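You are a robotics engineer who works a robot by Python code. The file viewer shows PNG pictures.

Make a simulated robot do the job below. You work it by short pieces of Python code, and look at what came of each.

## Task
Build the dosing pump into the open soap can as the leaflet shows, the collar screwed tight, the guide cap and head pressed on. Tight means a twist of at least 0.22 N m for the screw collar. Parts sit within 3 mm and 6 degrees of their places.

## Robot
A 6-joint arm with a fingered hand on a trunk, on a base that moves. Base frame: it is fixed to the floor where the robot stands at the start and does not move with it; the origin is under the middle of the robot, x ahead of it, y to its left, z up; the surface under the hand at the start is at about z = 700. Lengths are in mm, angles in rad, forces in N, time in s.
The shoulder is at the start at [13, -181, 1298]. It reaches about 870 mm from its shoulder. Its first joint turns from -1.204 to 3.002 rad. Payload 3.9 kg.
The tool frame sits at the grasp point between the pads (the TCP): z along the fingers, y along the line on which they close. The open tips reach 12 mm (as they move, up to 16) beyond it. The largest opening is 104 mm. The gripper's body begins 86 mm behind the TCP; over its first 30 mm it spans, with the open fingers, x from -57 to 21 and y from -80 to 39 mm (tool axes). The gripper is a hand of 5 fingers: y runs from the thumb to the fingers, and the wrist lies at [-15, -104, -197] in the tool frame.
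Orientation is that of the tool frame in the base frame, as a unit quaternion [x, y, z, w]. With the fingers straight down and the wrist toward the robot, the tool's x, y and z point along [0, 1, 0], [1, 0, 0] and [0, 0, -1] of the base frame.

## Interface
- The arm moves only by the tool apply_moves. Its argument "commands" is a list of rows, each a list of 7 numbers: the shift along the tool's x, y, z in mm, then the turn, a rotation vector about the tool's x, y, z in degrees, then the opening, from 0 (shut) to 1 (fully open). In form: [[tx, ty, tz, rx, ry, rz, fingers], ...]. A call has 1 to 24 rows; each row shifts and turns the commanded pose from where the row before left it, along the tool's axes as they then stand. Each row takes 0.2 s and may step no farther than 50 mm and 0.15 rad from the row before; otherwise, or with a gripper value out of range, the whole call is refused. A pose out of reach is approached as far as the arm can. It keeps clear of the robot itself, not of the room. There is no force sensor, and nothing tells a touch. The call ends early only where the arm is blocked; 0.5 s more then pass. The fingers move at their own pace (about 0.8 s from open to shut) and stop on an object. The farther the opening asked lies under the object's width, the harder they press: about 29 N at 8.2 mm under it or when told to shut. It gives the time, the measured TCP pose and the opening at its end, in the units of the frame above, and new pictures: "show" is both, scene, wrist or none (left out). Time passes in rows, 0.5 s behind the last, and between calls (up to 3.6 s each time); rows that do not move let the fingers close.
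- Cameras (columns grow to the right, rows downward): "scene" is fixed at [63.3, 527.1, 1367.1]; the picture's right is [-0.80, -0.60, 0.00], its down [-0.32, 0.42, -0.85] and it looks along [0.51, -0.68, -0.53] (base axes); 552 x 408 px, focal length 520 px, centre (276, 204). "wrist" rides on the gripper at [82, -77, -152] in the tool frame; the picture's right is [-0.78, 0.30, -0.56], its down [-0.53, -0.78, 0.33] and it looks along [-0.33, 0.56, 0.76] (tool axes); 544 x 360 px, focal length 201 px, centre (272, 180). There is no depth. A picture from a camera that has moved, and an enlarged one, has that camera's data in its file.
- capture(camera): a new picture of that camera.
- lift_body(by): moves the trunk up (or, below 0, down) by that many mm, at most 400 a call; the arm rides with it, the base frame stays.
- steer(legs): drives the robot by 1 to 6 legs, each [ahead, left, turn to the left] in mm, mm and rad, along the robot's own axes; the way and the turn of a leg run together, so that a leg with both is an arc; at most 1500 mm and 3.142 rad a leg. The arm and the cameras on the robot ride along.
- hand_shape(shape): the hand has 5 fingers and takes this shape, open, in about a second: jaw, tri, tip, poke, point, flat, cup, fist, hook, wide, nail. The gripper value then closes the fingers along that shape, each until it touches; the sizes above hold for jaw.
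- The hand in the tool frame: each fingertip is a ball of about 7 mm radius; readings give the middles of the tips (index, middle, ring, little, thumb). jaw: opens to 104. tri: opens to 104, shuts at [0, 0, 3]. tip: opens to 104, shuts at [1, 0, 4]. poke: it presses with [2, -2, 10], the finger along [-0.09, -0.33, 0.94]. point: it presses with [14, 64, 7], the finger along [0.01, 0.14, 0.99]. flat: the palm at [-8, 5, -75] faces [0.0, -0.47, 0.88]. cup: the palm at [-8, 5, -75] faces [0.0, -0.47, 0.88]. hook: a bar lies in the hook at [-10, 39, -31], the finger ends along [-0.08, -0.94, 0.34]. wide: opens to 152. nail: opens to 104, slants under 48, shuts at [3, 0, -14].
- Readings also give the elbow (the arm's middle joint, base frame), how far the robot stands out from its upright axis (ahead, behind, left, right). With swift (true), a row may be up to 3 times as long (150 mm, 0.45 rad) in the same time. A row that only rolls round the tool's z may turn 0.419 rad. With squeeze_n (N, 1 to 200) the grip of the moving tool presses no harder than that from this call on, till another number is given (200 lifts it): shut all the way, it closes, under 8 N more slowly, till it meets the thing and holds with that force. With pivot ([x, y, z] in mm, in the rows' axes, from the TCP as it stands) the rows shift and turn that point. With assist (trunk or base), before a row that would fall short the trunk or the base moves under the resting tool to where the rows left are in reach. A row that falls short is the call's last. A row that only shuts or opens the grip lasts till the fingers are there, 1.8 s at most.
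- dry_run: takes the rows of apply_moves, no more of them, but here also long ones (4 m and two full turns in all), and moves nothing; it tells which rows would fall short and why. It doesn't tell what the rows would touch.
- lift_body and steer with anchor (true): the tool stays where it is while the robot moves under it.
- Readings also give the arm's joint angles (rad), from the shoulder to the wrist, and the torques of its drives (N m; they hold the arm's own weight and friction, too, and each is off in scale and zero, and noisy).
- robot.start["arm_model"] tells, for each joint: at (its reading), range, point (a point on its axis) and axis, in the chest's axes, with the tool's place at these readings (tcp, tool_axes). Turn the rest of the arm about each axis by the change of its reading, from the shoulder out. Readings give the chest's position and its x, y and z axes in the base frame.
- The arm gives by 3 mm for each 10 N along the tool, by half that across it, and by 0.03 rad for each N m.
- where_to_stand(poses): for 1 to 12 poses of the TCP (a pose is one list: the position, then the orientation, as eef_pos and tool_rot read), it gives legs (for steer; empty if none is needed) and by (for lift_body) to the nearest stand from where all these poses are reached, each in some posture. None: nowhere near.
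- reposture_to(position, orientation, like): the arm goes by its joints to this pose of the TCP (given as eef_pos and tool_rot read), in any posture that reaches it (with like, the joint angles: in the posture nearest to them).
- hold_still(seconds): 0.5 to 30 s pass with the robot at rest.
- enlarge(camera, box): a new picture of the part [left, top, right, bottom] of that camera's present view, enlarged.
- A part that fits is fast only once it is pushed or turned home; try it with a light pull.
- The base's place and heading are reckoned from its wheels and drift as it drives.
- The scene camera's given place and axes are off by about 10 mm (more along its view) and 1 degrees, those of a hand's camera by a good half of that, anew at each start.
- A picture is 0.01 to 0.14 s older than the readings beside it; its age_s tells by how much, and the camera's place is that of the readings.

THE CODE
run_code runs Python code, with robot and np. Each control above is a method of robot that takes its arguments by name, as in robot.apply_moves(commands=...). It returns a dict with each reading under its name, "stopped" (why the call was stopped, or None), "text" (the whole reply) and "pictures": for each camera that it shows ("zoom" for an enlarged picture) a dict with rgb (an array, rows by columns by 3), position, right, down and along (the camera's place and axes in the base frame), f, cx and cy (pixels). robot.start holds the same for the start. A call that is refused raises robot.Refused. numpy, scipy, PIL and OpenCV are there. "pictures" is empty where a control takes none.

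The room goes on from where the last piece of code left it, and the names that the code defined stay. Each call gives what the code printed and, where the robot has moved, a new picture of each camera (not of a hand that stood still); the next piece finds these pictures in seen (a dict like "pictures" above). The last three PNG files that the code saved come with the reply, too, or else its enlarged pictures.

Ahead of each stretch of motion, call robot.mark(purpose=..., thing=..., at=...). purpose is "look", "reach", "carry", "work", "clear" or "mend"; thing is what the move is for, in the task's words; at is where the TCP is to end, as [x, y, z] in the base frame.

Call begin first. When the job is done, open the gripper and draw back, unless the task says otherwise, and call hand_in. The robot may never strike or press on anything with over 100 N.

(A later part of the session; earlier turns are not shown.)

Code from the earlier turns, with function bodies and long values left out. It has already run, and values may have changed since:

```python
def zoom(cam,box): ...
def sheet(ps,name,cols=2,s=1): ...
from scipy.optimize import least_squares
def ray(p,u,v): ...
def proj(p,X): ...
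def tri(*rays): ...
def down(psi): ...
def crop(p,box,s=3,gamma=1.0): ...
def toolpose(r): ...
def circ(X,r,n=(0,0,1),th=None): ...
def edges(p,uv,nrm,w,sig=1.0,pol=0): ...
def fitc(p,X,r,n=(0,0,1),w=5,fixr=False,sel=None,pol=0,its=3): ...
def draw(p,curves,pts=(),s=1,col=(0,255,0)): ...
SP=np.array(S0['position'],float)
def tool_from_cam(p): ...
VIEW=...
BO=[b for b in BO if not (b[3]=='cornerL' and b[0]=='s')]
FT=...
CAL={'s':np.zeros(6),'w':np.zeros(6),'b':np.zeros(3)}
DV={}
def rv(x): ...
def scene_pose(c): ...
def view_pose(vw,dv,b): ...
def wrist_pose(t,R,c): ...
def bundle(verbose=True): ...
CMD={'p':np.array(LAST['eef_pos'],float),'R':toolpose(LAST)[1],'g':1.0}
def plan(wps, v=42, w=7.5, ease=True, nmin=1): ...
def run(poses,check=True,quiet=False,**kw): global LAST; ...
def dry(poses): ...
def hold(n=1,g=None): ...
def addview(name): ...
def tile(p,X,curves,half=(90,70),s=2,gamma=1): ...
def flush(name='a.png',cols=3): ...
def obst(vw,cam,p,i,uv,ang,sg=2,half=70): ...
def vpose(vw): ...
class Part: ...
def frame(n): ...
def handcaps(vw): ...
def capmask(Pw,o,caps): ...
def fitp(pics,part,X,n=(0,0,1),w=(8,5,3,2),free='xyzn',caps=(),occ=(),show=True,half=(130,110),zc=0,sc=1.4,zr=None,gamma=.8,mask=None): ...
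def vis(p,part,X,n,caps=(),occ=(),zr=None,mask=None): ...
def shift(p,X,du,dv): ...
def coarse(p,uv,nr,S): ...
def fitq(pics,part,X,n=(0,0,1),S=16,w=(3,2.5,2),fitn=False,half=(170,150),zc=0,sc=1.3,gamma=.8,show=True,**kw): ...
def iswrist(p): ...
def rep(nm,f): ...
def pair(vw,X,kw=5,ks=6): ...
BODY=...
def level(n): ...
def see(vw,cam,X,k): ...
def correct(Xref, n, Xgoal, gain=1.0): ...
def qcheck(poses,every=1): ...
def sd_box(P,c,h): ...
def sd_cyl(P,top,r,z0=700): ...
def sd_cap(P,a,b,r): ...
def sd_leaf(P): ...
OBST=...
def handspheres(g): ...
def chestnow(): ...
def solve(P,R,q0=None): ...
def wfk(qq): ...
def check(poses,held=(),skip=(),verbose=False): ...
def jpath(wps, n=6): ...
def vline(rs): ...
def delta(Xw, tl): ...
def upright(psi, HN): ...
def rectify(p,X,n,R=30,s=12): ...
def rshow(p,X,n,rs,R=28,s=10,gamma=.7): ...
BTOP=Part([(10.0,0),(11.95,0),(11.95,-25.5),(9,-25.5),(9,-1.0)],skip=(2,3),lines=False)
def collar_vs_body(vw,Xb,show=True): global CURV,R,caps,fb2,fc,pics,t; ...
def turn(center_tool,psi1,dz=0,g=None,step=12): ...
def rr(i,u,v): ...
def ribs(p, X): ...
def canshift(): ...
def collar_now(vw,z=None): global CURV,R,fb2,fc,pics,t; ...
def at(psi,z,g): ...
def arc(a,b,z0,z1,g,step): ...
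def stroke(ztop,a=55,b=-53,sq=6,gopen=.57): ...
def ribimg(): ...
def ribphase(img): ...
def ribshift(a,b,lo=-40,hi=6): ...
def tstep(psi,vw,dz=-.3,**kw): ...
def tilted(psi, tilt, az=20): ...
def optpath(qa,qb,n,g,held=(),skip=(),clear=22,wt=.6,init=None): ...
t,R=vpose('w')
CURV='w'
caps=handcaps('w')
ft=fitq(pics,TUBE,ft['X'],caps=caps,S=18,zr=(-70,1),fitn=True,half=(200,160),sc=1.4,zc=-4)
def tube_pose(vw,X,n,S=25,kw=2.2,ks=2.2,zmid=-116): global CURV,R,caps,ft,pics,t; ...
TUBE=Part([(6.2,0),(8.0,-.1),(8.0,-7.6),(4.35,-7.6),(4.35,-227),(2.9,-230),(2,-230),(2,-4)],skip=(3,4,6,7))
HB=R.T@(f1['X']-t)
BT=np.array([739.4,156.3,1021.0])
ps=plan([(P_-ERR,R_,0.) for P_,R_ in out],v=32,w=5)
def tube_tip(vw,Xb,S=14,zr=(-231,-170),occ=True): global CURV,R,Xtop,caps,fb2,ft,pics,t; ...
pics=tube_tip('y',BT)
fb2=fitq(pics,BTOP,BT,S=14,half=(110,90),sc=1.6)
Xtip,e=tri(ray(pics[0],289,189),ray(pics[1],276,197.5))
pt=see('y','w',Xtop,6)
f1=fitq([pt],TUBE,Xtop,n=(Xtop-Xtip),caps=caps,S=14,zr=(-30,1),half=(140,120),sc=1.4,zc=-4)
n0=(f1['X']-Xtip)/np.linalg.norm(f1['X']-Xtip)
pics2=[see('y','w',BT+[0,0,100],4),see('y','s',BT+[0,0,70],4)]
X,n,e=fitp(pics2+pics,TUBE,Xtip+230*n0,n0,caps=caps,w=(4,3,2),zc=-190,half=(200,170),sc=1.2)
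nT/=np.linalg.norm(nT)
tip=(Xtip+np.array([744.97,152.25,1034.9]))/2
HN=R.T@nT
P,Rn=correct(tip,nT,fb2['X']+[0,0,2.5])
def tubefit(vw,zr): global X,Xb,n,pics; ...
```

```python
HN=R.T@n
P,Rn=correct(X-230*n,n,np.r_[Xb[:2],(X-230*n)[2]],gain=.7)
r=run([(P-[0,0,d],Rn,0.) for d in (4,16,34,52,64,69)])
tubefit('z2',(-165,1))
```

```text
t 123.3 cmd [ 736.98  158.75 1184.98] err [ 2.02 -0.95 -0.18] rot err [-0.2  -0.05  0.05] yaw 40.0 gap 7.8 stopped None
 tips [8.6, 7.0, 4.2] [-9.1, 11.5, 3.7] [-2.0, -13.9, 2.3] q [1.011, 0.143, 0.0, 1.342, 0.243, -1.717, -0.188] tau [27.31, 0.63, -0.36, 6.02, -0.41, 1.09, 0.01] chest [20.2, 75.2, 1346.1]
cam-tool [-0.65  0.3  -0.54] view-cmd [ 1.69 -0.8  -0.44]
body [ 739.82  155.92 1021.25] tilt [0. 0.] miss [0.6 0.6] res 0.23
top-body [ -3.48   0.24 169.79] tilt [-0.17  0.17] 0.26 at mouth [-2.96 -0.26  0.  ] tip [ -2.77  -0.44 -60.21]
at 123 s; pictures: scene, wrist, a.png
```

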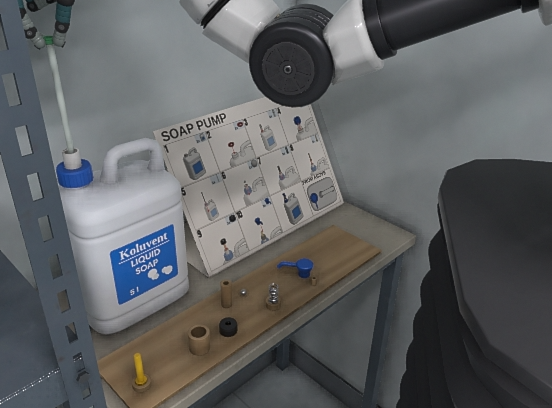

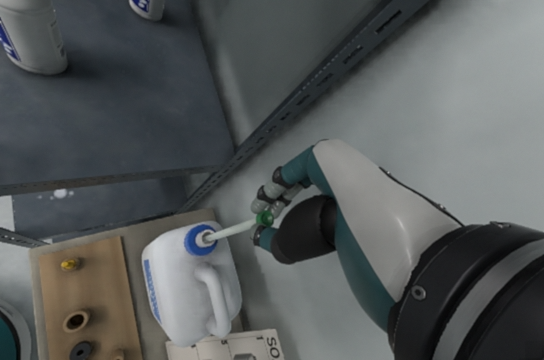

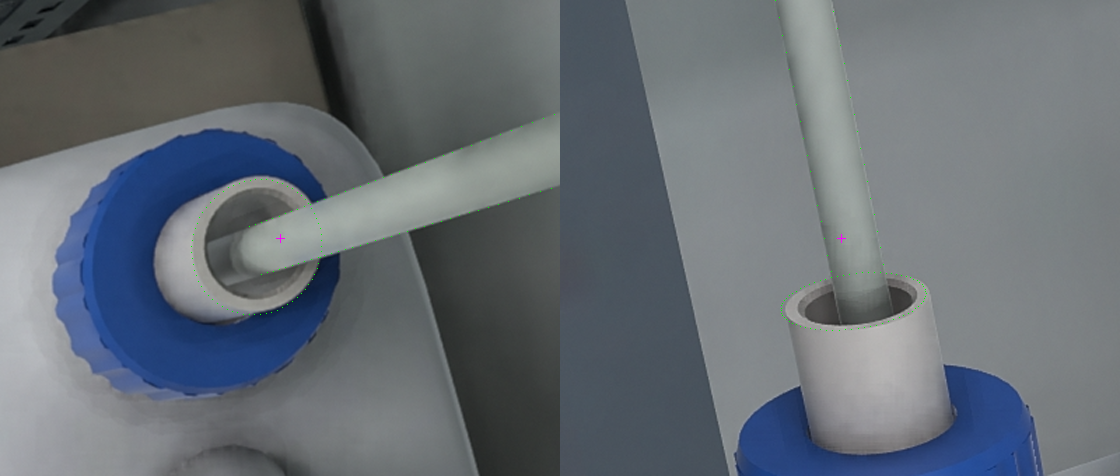

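```python
def anchor(fit,Xref):
    # move each camera sideways so that the fitted thing lies exactly at Xref; gives the shifts
    sh=[]
    for p,uv in zip(fit['pics'],fit['uv']):
        o,d=ray(p,*uv);v=Xref-o;sh.append(v-d*(v@d))
    return sh
def moved(p,s): o=dict(p);o['position']=p['position']+s;return o
def rodfit(pics,part,Xtop,n0,zr,caps=(),occ=(),ws=(8,5,3,2,2),stop=1.0):
    X=Xtop.copy();n=n0/np.linalg.norm(n0)
    for ww in ws:
        F=frame(n);D=[]
        for p in pics:
            P,Pw,uv,nr=vis(p,part,X,n,caps=caps,occ=occ,zr=zr);E,g=edges(p,uv,nr,ww);ok=g>1.0;D.append((p,P[ok],E[ok],nr[ok]))
        def f(x):
            F2=rv(np.cross(n,x[2]*F[:,0]+x[3]*F[:,1]))@F
            return np.concatenate([((proj(p,X+[x[0],x[1],0]+P@F2.T)-E)*nr).sum(1) for p,P,E,nr in D]+[(X+[x[0],x[1],0]-Xtop)[:2]/stop*.7])
        s=least_squares(f,np.zeros(4),loss='cauchy',f_scale=max(.6,ww/5),x_scale=[1,1,.005,.005])
        X=X+[s.x[0],s.x[1],0];n=rv(np.cross(n,s.x[2]*F[:,0]+s.x[3]*F[:,1]))@n
    return X,n,round(float(np.median(np.abs(s.fun))),2)
def tubefit(vw,new=True):
    global pics,Xb,X,n
    if new: pics=tube_tip(vw,BT)
    n0=R@HN
    fb=fitq(pics,BTOP,BT,S=14,occ=[(TUBE,Xtop,n0)],show=False);Xb=BT.copy();sh=anchor(fb,Xb);print('shifts',sh)
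    pp=[moved(p,s) for p,s in zip(pics,sh)];Xt_=Xtop+sh[0];L=Xt_[2]-Xb[2]
    X,n,e=rodfit(pp,TUBE,Xt_,n0,(-L-3,-L+45),occ=[(BODY,Xb,(0,0,1))])
    for p in pp: tile(p,Xb+[0,0,12],[vis(p,TUBE,X,n,zr=(-L,0))[1],circ(Xb,12)],(200,170),1.4)
    print('top-body',X-Xb,'(hand says',Xt_-Xb,') tilt',np.degrees(n[:2]),e,'at mouth',(X-n*(X[2]-Xb[2])/n[2]-Xb),'tip',X-230*n-Xb);flush(cols=2)
TUBE=Part([(6.2,0),(8.0,-.1),(8.0,-7.6)]+[(4.45,z) for z in (-7.6,-60,-110,-160,-227)]+[(2.9,-230),(2,-230),(2,-4)],skip=(3,4,5,6,7,9,10))
tubefit('z2',False)
```

```text
shifts [array([-0.77, -0.12, -0.26]), array([ 0.23,  0.7 , -0.32])]
top-body [ -0.92  -0.62 163.56] (hand says [ -0.41  -0.35 163.56] ) tilt [-0.38  0.22] 0.24 at mouth [ 0.17 -1.25  0.  ] tip [  0.61  -1.51 -66.43]
at 123 s; pictures: a.png
```

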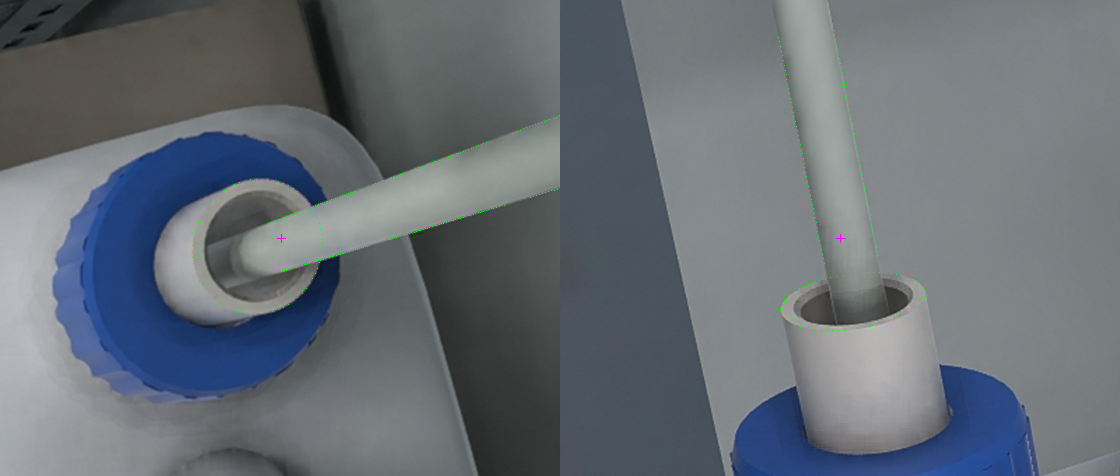

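```python
HN=R.T@n
P,Rn=correct(X-230*n,n,np.r_[Xb[:2],(X-230*n)[2]],gain=.6)
CB=[235,190,295,245]
def capuv():
    a=zoom('wrist',CB)['rgb'].astype(float);m=(a[...,1]>a[...,0]*1.35)&(a[...,1]>a[...,2]*1.2)&(a[...,1]>40)
    return np.argwhere(m).mean(0)[::-1].round(1),int(m.sum())
c0=capuv();print(c0)
for ds in [(3,9,14),(18,22),(26,30),(34,38)]:
    r=run([(P-[0,0,d],Rn,0.) for d in ds],quiet=True);c1=capuv();print(ds[-1]+66,c1,np.array(r['eef_pos'])-CMD['p'],r['finger_gap'],r['joint torques'])
    if np.linalg.norm(c1[0]-c0[0])>7: print('cap moved');break
tubefit('z3')
```

```text
(array([272.9, 186. ]), 9414)
80 (array([272.3, 184.7]), 9198) [ 2.71 -1.62 -0.99] 7.7 [28.19, 1.36, 0.05, 6.46, -0.41, 1.09, 0.03]
88 (array([272.4, 185.3]), 9348) [ 2.11 -3.12 -0.29] 7.7 [27.36, 1.67, -0.14, 5.83, -0.36, 1.07, -0.01]
96 (array([272.4, 185.2]), 9310) [ 1.31 -2.72 -0.49] 7.7 [27.43, 1.59, -0.13, 6.07, -0.36, 1.07, 0.04]
104 (array([272. , 183.2]), 8768) [ 2.61 -3.52 -0.59] 7.7 [27.33, 1.65, -0.12, 6.71, -0.36, 0.93, 0.11]
cam-tool [-1.22  2.83 -1.89] view-cmd [ 2.   -2.11 -1.53]
shifts [array([-0.78,  0.04, -0.31]), array([ 0.26,  0.79, -0.35])]
top-body [ -0.69  -0.6  124.44] (hand says [  0.2   -0.53 124.44] ) tilt [-0.38  0.05] 0.21 at mouth [ 0.14 -0.71  0.  ] tip [   0.84   -0.8  -105.56]
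at 130 s; pictures: scene, wrist, a.png
```

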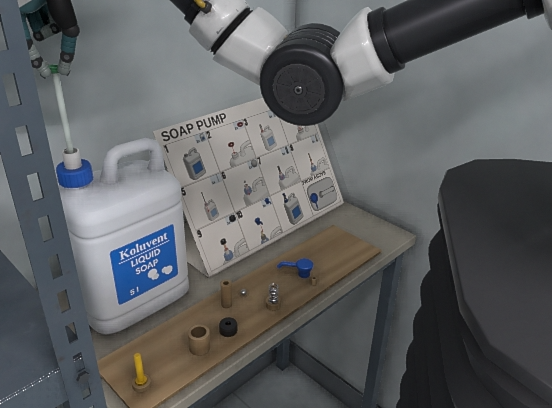

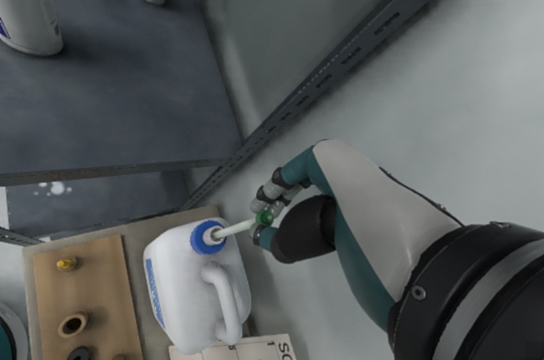

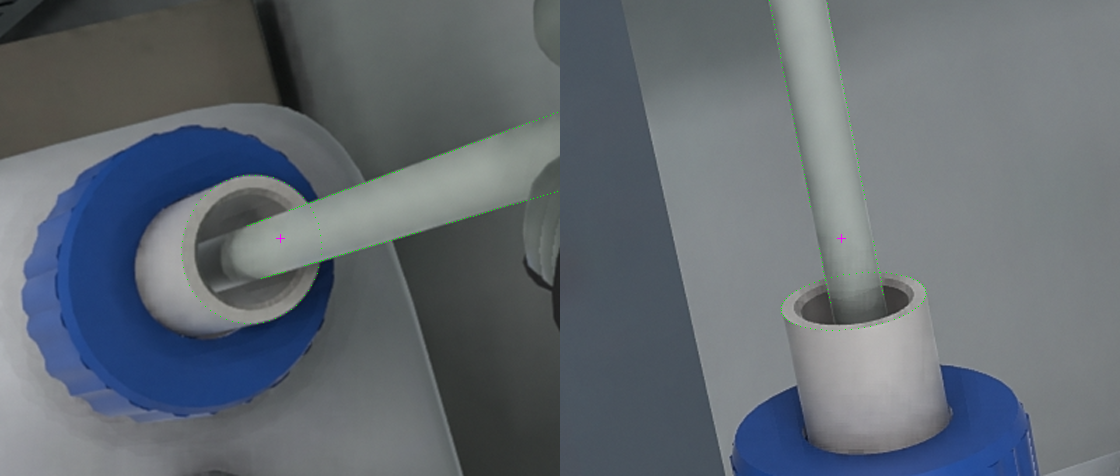

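```python
P=CMD['p']+[.4,.5,0]
r=run([(P-[0,0,d],CMD['R'],0.) for d in (8,28,53,78,96,105,109)])
addview('z4');t,R=vpose('z4');CURV='z4';caps=handcaps('z4')
pics=[see('z4','w',BT+[0,0,5],6),see('z4','s',BT+[0,0,5],6)]
f1=fitq(pics,TUBE,t+R@HB,caps=caps,S=14,zr=(-20,1),half=(160,130),sc=1.6,zc=-8);rep('top',f1)
fb=fitq(pics,BTOP,BT,S=12,caps=caps,occ=[(TUBE,f1['X'],(0,0,1))],half=(160,130),sc=1.6);rep('body',fb);print(f1['X']-fb['X'])
flush(cols=2)
```

```text
t 131.7 cmd [ 737.69  160.22 1037.99] err [ 1.91 -3.42 -1.99] rot err [-0.39 -0.13  0.05] yaw 40.0 gap 5.9 stopped None
 tips [9.5, 7.1, 4.0] [-8.8, 11.5, 5.3] [0.1, -13.0, 2.7] q [0.773, 0.136, 0.0, 1.269, 0.246, -1.412, -0.23] tau [26.48, 1.43, -0.27, 6.82, -0.48, 1.02, 0.03] chest [20.0, 75.2, 1346.1]
cam-tool [0.89 1.87 0.85] view-cmd [ 2.35 -2.49 -1.56]
top [ 740.88  156.48 1037.88] tilt [0. 0.] miss [0.08 0.08] res 0.33
body [ 739.27  155.21 1021.16] tilt [0. 0.] miss [0.09 0.09] res 0.22
[ 1.62  1.27 16.72]
at 132 s; pictures: scene, wrist, a.png
```

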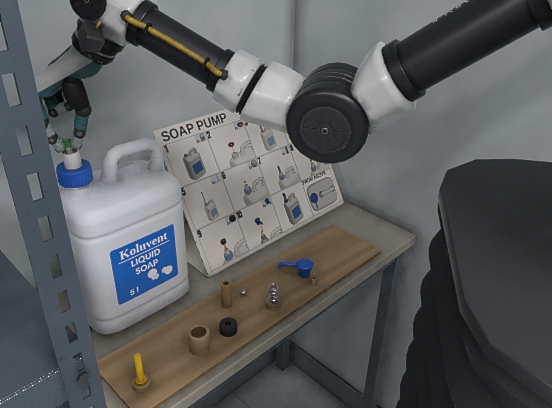

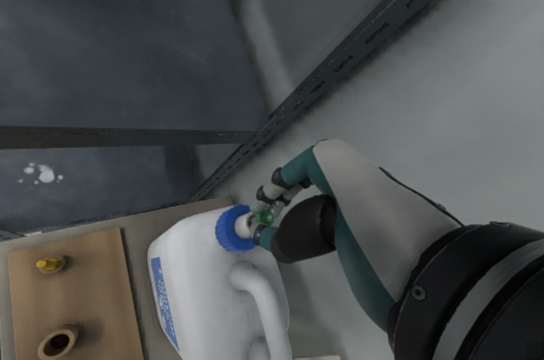

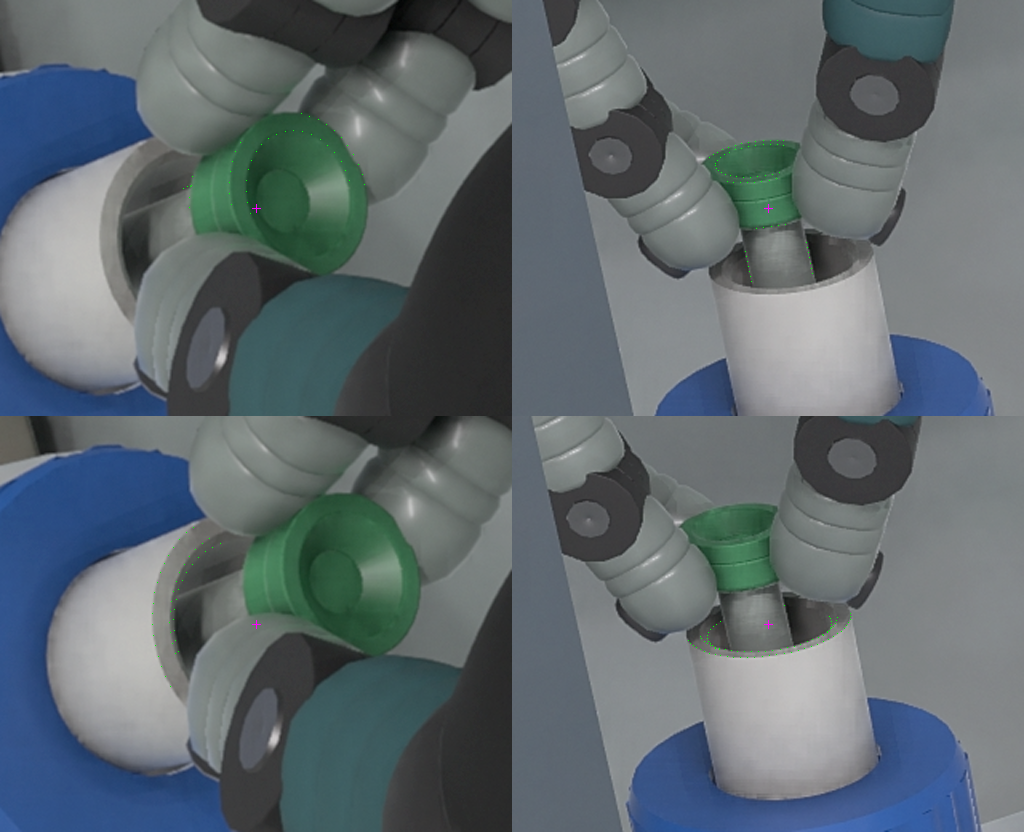

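```python
HB=R.T@(f1['X']-t)
r=run([(CMD['p']+[-1.4,-1.3,-2.2],CMD['R'],0.)])
addview('z5');t,R=vpose('z5');CURV='z5';caps=handcaps('z5')
pics=[see('z5','w',BT+[0,0,5],6),see('z5','s',BT+[0,0,5],6)]
f1=fitq(pics,TUBE,t+R@HB,caps=caps,S=10,zr=(-20,1),half=(160,130),sc=1.6,zc=-8);rep('top',f1)
fb=fitq(pics,BTOP,BT,S=12,caps=caps,occ=[(TUBE,f1['X'],(0,0,1))],half=(160,130),sc=1.6);rep('body',fb);d=f1['X']-fb['X'];print(d)
flush(cols=2)
if np.hypot(*d[:2])<1.0:
    robot.mark(purpose='clear',thing='dip tube',at=[739,156,1050])
    r=run(hold(1,.3))
    sheet([see('z5','w',BT,5),see('z5','s',BT,6)],'b.png')
```

```text
t 132.1 cmd [ 736.29  158.92 1035.79] err [ 3.01 -2.52 -1.59] rot err [-0.33 -0.28  0.05] yaw 40.0 gap 5.6 stopped None
 tips [9.5, 7.1, 4.0] [-8.8, 11.3, 5.0] [0.1, -13.0, 2.7] q [0.763, 0.14, 0.0, 1.279, 0.25, -1.41, -0.23] tau [26.26, 1.88, -0.25, 7.25, -0.37, 1.01, 0.11] chest [20.0, 75.2, 1346.1]
cam-tool [ 0.9   0.95 -0.04] view-cmd [ 3.46 -2.05 -1.61]
top [ 740.1   155.61 1036.1 ] tilt [0. 0.] miss [0.03 0.03] res 0.41
body [ 739.82  155.33 1021.11] tilt [0. 0.] miss [0.29 0.29] res 0.1
[ 0.28  0.28 14.99]
t 133.5 cmd [ 736.29  158.92 1035.79] err [ 3.01 -2.62 -1.69] rot err [-0.39 -0.13  0.05] yaw 40.0 gap 30.9 stopped None
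 tips [8.7, 22.8, 4.0] [-8.0, 23.6, 3.3] [0.4, -24.2, 2.7] q [0.764, 0.14, 0.0, 1.278, 0.25, -1.412, -0.23] tau [26.61, 1.45, -0.2, 7.19, -0.42, 1.02, 0.07] chest [20.0, 75.2, 1346.1]
at 134 s; pictures: scene, wrist, a.png, b.png
```

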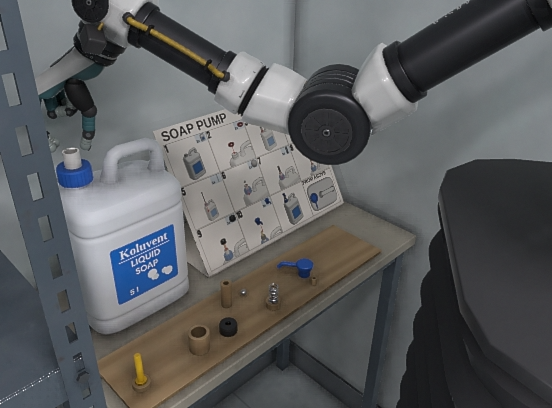

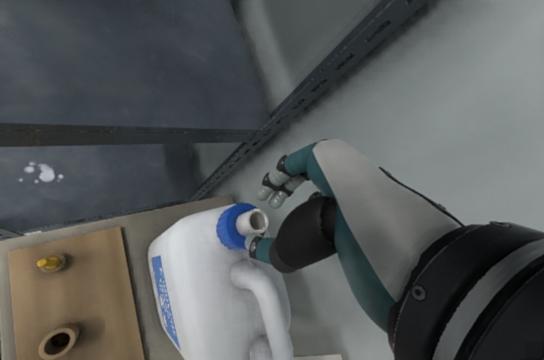

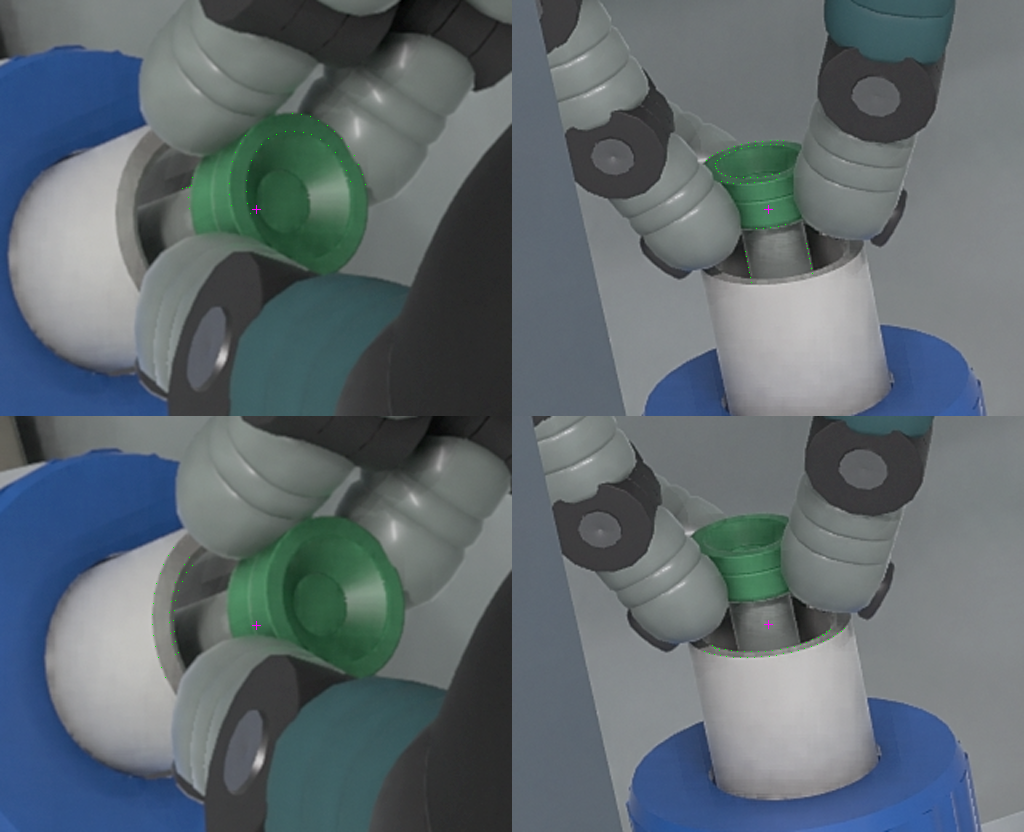

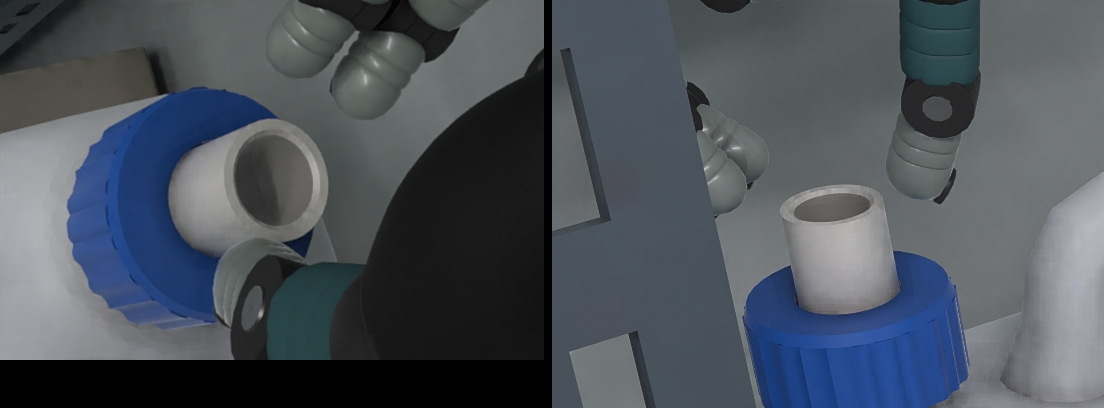

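```python
del OBST['tube']
ERR=np.array([2.7,-2.4,-.5])
P=CMD['p'].copy();G=FT['ball']+[0,0,5.3]-ERR
robot.mark(purpose='reach',thing='ball',at=[575,-38,718])
ps=plan([(P+[-12,-3,12],40,.28),((650,110,1035),30,.26),((578,10,950),5,.24),(G+[-1,0,120],-15,.22),(G+[0,0,24],-15,.22)])
check([(a+ERR,b,c) for a,b,c in ps]+[(G+ERR,down(-15),.22)]);dry(ps)
r=run(ps)
def ballfit(vw,X,new=True,rb=6.0,S=16):
    global t,R,CURV,pics,caps
    if new: addview(vw)
    t,R=vpose(vw);CURV=vw;caps=handcaps(vw)
    pics=[see(vw,'w',X,6),see(vw,'s',X,6)];rs=[]
    for p in pics:
        d=X-p['position'];d/=np.linalg.norm(d);th=np.linspace(0,2*np.pi,60,endpoint=False)
        c=circ(X,rb,d,th);uv=proj(p,c);nr=uv-proj(p,X);nr/=np.linalg.norm(nr,axis=1)[:,None]
        v=~capmask(c,p['position'],[(a,b,r_-1.5) for a,b,r_ in caps])
        X1=shift(p,X,*coarse(p,uv[v],nr[v],S))
        X1,r1,e,nn=fitc(p,X1,rb,n=d,w=3,fixr=True);rs.append(ray(p,*proj(p,X1)));tile(p,X1,[circ(X1,rb,d)],(170,130),1.6)
    Xb,e=tri(*rs);print('ball',Xb,np.round(e,2),'in hand',R.T@(Xb-t));return Xb
Xb=ballfit('b1',FT['ball']);flush(cols=2)
```

```text
14 rows; unreachable 0 margin [ 0.41 82.59] max dq 0.22 {'can': (22, 6), 'neck': (15, 0), 'table': (0, 13), 'tubestand': (22, 11), 'spring': (18, 13)}
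13 rows; dry: every row is in reach
fingertips at the last pose, as now bent (base frame): [[599.0, -36.0, 739.0], [595.0, -53.0, 739.0], [562.0, -61.0, 799.0], [558.0, -71.0, 805.0], [552.0, -33.0, 740.0]]
t 137.2 cmd [572.42 -35.33 742.79] err [ 0.88 -2.97 -0.79] rot err [ 0.09  0.07 -0.11] yaw -15.1 gap 23.1 stopped None
 tips [9.4, 19.1, 3.9] [-9.3, 18.2, 4.0] [0.6, -18.6, 3.7] q [-0.033, 0.161, 0.0, 1.33, -0.382, -0.864, 0.99] tau [10.81, 3.07, -0.31, 6.45, -0.73, 0.57, -0.02] chest [17.3, 73.9, 1345.9]
cam-tool [0.39 2.53 0.95] view-cmd [ 1.07 -1.7  -0.32]
ball [574.76 -37.31 713.18] [0.31 0.31] in hand [ 0.    1.34 29.29]
at 137 s; pictures: scene, wrist, a.png
```

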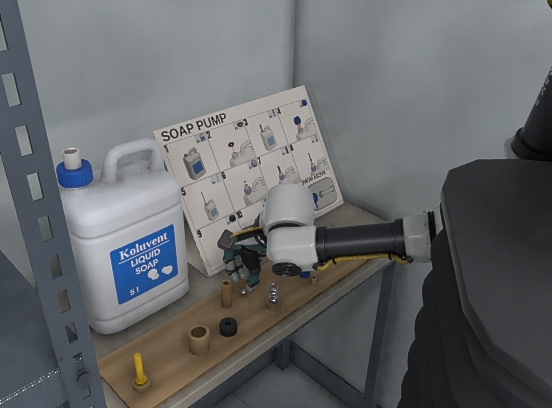

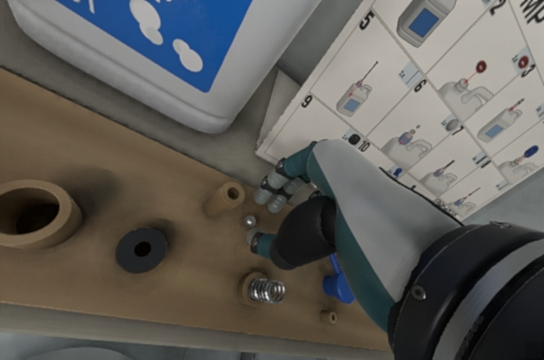

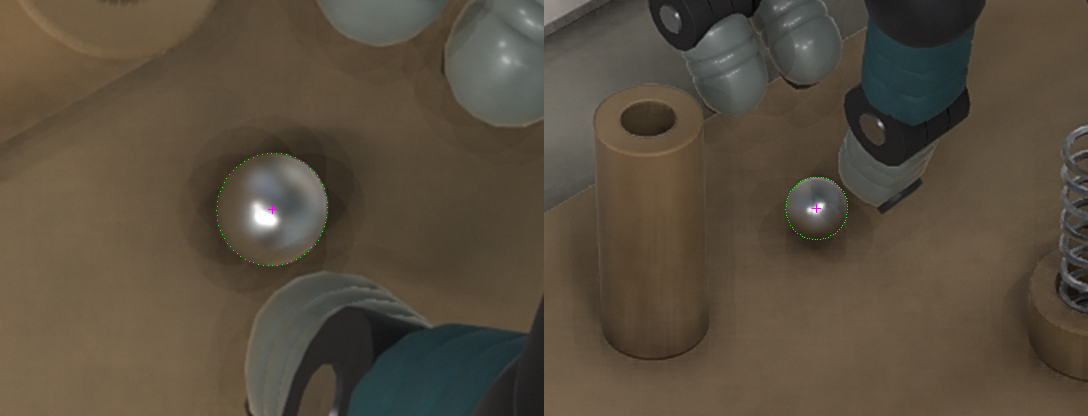

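```python
P=CMD['p']+delta(Xb,[0,1.6,5.7])
r=run([(P+[0,0,d],CMD['R'],.22) for d in (15,6,2,0)])
Xb=ballfit('b2',Xb);flush(cols=2)
```

```text
t 138.2 cmd [572.15 -35.2  719.2 ] err [ 2.15 -4.5  -0.1 ] rot err [ 0.09  0.07 -0.11] yaw -15.1 gap 23.1 stopped None
 tips [9.4, 19.1, 3.9] [-9.3, 18.2, 4.0] [0.6, -18.6, 3.7] q [-0.007, 0.155, 0.0, 1.22, -0.419, -0.784, 1.033] tau [10.5, 2.27, -0.22, 5.68, -0.73, 0.52, 0.11] chest [17.4, 73.8, 1345.9]
cam-tool [0.02 2.49 0.5 ] view-cmd [ 2.16 -3.26  0.15]
ball [574.13 -36.96 713.76] [0.05 0.05] in hand [ 1.38 -0.56  5.59]
at 138 s; pictures: scene, wrist, a.png
```

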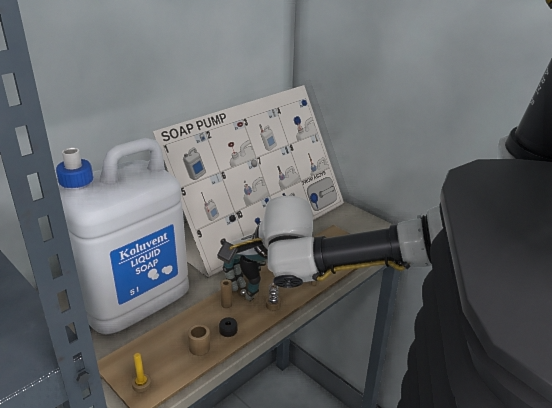

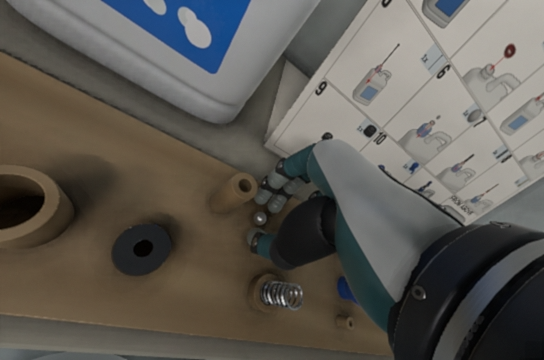

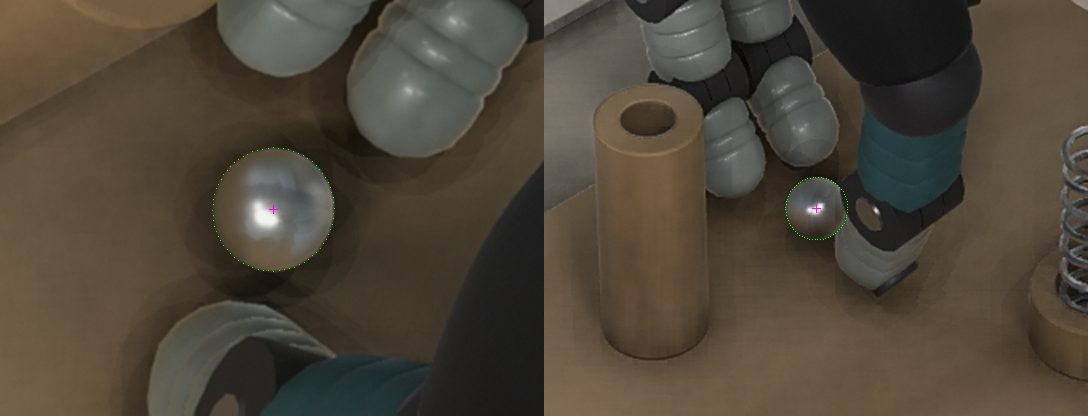

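```python
def obsball(vw,X,key='ball',rb=6.0):
    for p in pics:
        d=X-p['position'];X1,r1,e,nn=fitc(p,X,rb,n=d,w=3,fixr=True);BO.append(('w' if iswrist(p) else 's',vw,p,key,*proj(p,X1),.8))
obsball('b2',Xb)
ps_=pics[1]
obst('b2','s',ps_,0,None,70,sg=1.5,half=60);obst('b2','s',ps_,1,None,80,sg=1.5,half=75)
obst('b2','w',pics[0],1,None,120,sg=2);obst('b2','w',pics[0],0,None,110,sg=2)
flush(cols=4)
used={b[1] for b in BO}
_V=dict(VIEW)
for k in list(VIEW):
    if k not in used: del VIEW[k]
bundle(False);VIEW.update(_V)
t,R=vpose('b2');print(CAL['s'][:3],CAL['w'][:3],DV['b2'][:3],FT['ball'],R.T@(FT['ball']-t),FT['neck'])
```

```text
tip 0 [-0.14 -0.71] e 0.75 n 9
tip 1 [-2.72 -0.23] e 1.01 n 11
tip 1 [-4.2  -2.67] e 0.22 n 35
tip 0 [1.35 5.46] e 0.15 n 35
[ 11.1   -5.18 -12.84] [-4.61  0.81 -4.9 ] [0.06 0.11 1.33] [575.56 -38.45 710.97] [0.18 1.18 9.71] [739.64 155.82 987.24]
at 138 s; pictures: a.png
```

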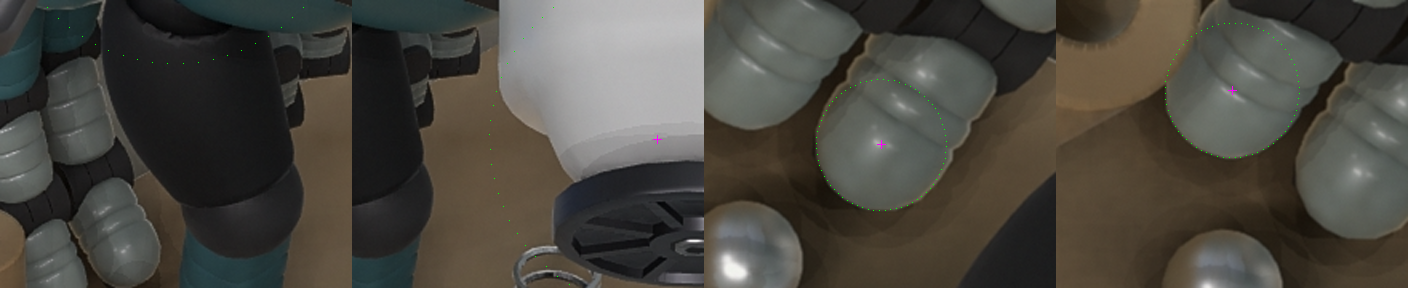

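```python
BO[:]=[b for b in BO if not (b[1]=='b2' and b[0]=='s' and isinstance(b[3],tuple))]
def fixp(p,vw=None,pose=None):
    o=dict(p)
    if np.linalg.norm(np.array(p['position'])-SP)<40: t,R=scene_pose(CAL['s'])
    else:
        if pose is None: pose=view_pose(vw,DV.get(vw,np.zeros(6)),CAL['b']) if vw else tool_from_cam(p)
        t,R=wrist_pose(*pose,CAL['w'])
    o.update(position=t,right=R[:,0],down=R[:,1],along=R[:,2]);return o
def rebundle(verbose=False):
    used={b[1] for b in BO};_V=dict(VIEW)
    for k in list(VIEW):
        if k not in used: del VIEW[k]
    try: bundle(verbose)
    finally: VIEW.update(_V)
rebundle()
obst('b2','s',ps_,0,None,70,sg=1.5,half=60);obst('b2','s',ps_,1,None,80,sg=1.5,half=75)
flush(cols=2);rebundle()
t,R=vpose('b2');print(CAL['s'][:3],CAL['w'][:3],DV['b2'][:3],FT['ball'],R.T@(FT['ball']-t),FT['neck'])
```

```text
tip 0 [2.76 0.26] e 0.23 n 30
tip 1 [-2.63  1.45] e 0.23 n 38
[ 10.22  -3.69 -15.7 ] [-4.88  1.04 -5.05] [ 0.45 -0.08  0.03] [574.85 -37.48 713.2 ] [ 1.03 -0.19  6.18] [739.91 155.62 987.33]
at 138 s; pictures: a.png
```

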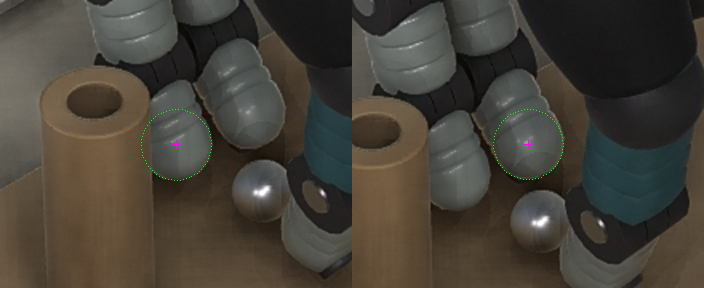

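```python
P=CMD['p']+CMD['R']@[.8,-1.5,1.1]
r=run([(P,CMD['R'],.18),(P,CMD['R'],0.)],squeeze_n=5)
Xb=ballfit('b3',FT['ball']);flush(cols=2)
```

```text
t 139.1 cmd [570.91 -34.04 718.1 ] err [ 1.29 -2.46  1.3 ] rot err [ 0.09  0.07 -0.11] yaw -15.1 gap 17.2 stopped None
 tips [9.2, 12.2, 3.1] [-8.3, 12.8, 3.0] [-1.4, -11.1, 0.9] q [-0.007, 0.152, 0.0, 1.216, -0.424, -0.782, 1.035] tau [9.84, 1.73, -0.3, 5.41, -0.6, 0.52, 0.03] chest [17.0, 73.8, 1345.8]
cam-tool [ 0.64 -0.07 -1.3 ] view-cmd [ 1.61 -2.5   0.65]
ball [574.99 -36.38 714.31] [0.19 0.19] in hand [0.79 2.35 4.44]
at 139 s; pictures: scene, wrist, a.png
```

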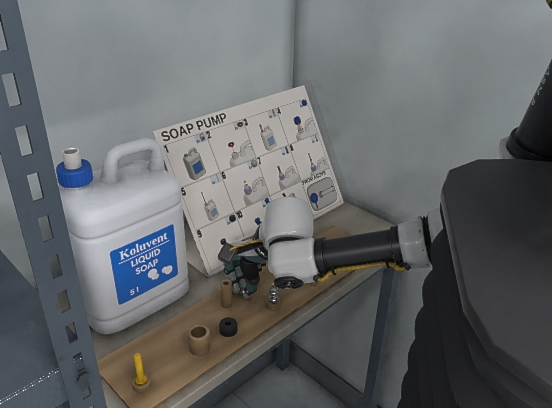

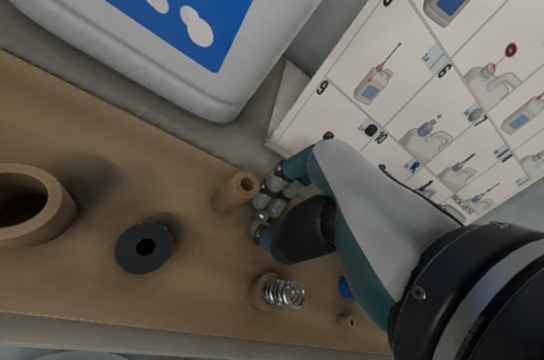

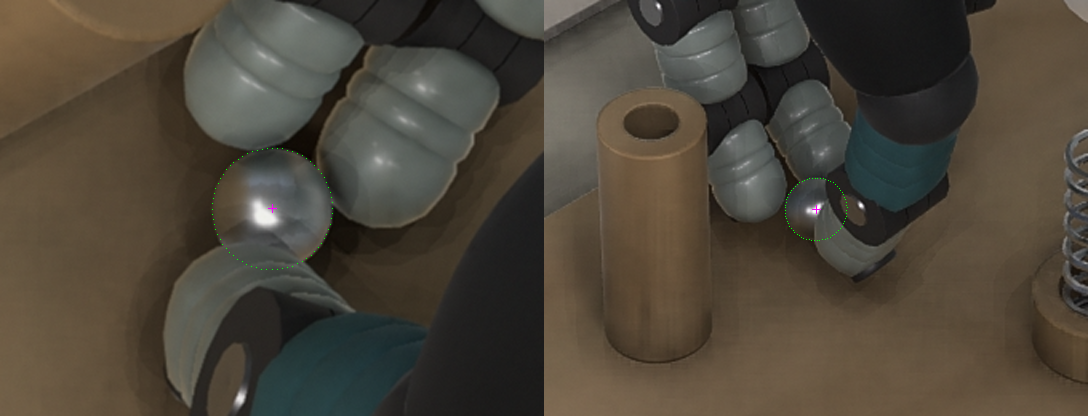

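```python
robot.mark(purpose='carry',thing='ball',at=[740,156,1035])
P=CMD['p'].copy()
r=run([(P+[0,0,d],CMD['R'],0.) for d in (.7,1.5,3,7,14)])
t,R=toolpose(r)
Xb=ballfit('b4',t+R@[.8,1.5,5]);flush(cols=2)
```

```text
t 140.6 cmd [570.91 -34.04 732.1 ] err [ 1.99 -2.96  1.1 ] rot err [ 0.09  0.07 -0.11] yaw -15.1 gap 9.6 stopped None
 tips [8.6, 11.2, 3.3] [-9.3, 10.1, 3.6] [0.2, -9.5, 2.2] q [-0.023, 0.155, 0.0, 1.283, -0.401, -0.829, 1.009] tau [10.02, 3.28, -0.34, 6.71, -0.8, 0.46, 0.02] chest [17.3, 73.9, 1345.9]
cam-tool [ 0.06 -0.08 -1.38] view-cmd [ 2.03 -3.    0.41]
ball [571.28 -35.54 734.97] [3.19 3.19] in hand [ 1.02 -1.99 -2.45]
at 141 s; pictures: scene, wrist, a.png
```

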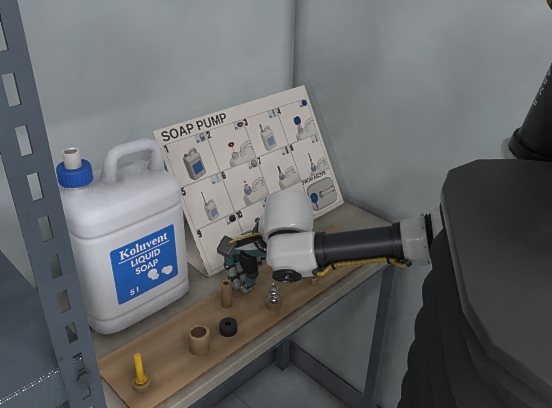

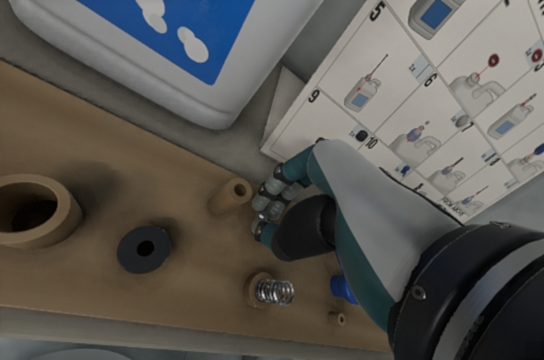

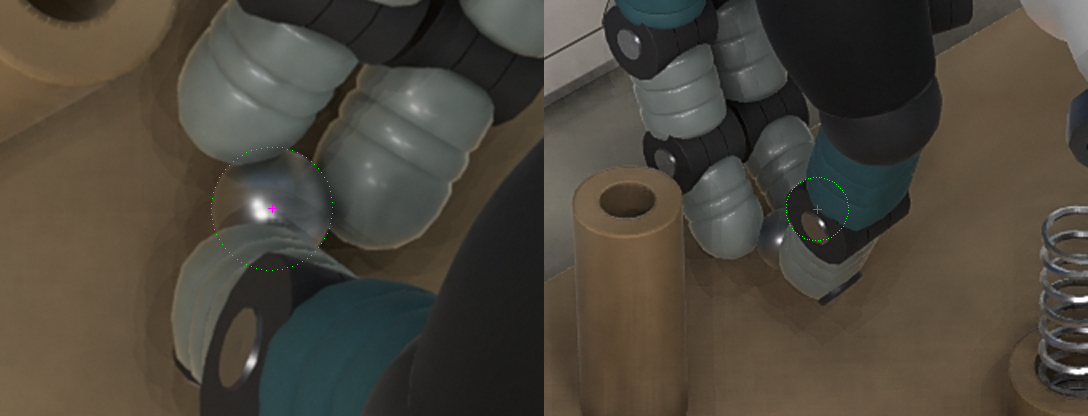

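```python
HBall=np.array([.6,1.8,5.5])
P=CMD['p'].copy();Pend=BT+[0,0,14]-down(40)@HBall-ERR
ps=plan([(P+[-1,0,100],-15,0.),((574,12,955),5,0.),((645,110,1040),30,0.),(Pend+[-22,-8,8],39,0.),(Pend,40,0.)],v=38)
check([(a+ERR,b,.1) for a,b,c in ps])
r=run(ps)
addview('b5');t,R=vpose('b5')
Xb=ballfit('b5',t+R@HBall,new=False,S=10)
fb=fitq(pics,BTOP,BT,S=12,caps=caps,half=(160,130),sc=1.6);rep('body',fb);d=Xb-fb['X'];print(d)
flush(cols=2)
```

```text
15 rows; unreachable 0 margin [ 0.39 87.15] max dq 0.19 {'can': (30, 5), 'neck': (8, 14), 'table': (30, 0), 'tubestand': (17, 0), 'spring': (27, 0)}
t 144.2 cmd [ 735.71  157.08 1041.  ] err [ 1.19 -2.98 -0.8 ] rot err [-0.36  0.04 -0.16] yaw 39.8 gap 0.2 stopped None
 tips [8.2, 5.7, 3.6] [-9.3, 3.9, 3.7] [0.1, -4.9, 2.6] q [0.77, 0.147, 0.0, 1.286, 0.262, -1.429, -0.222] tau [25.91, 2.11, 0.06, 7.2, -0.5, 1.0, 0.04] chest [18.4, 75.8, 1346.0]
cam-tool [ 1.58  1.26 -1.68] view-cmd [ 1.98 -2.35 -1.64]
ball [ 736.92  156.56 1033.41] [0.97 0.97] in hand [1.91 0.6  5.94]
body [ 738.52  155.92 1021.42] tilt [0. 0.] miss [0.27 0.27] res 0.23
[-1.6   0.64 11.99]
at 146 s; pictures: scene, wrist, a.png
```

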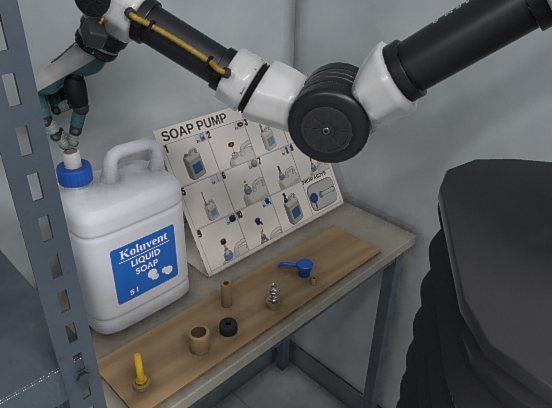

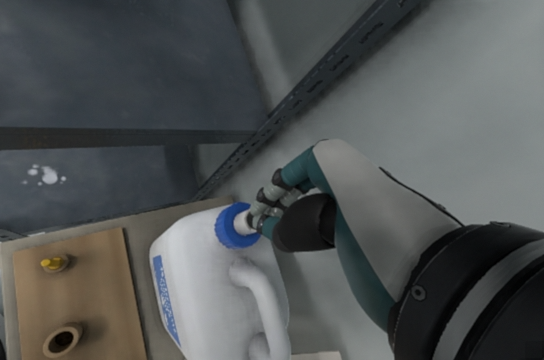

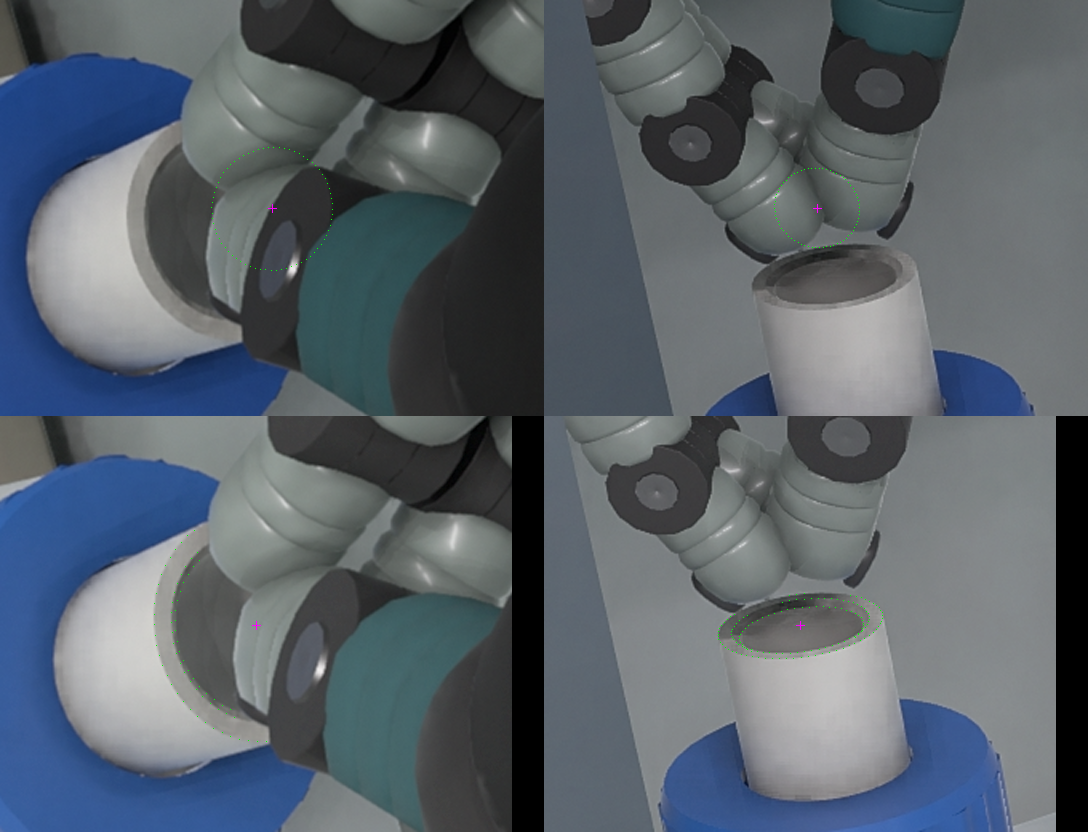

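```python
ims=[zoom('scene',b) for b in [[90,272,274,408],[190,220,374,356],[260,190,444,326],[200,300,400,408]]]
sheet(ims,'a.png',2)
ims=[crop(zoom('wrist',b),(0,0,544,360),1,.7) for b in [[0,210,180,330],[0,240,180,360],[120,190,300,310],[180,240,360,360]]]
sheet(ims,'b.png',2)
```

```text
at 146 s; pictures: a.png, b.png
```

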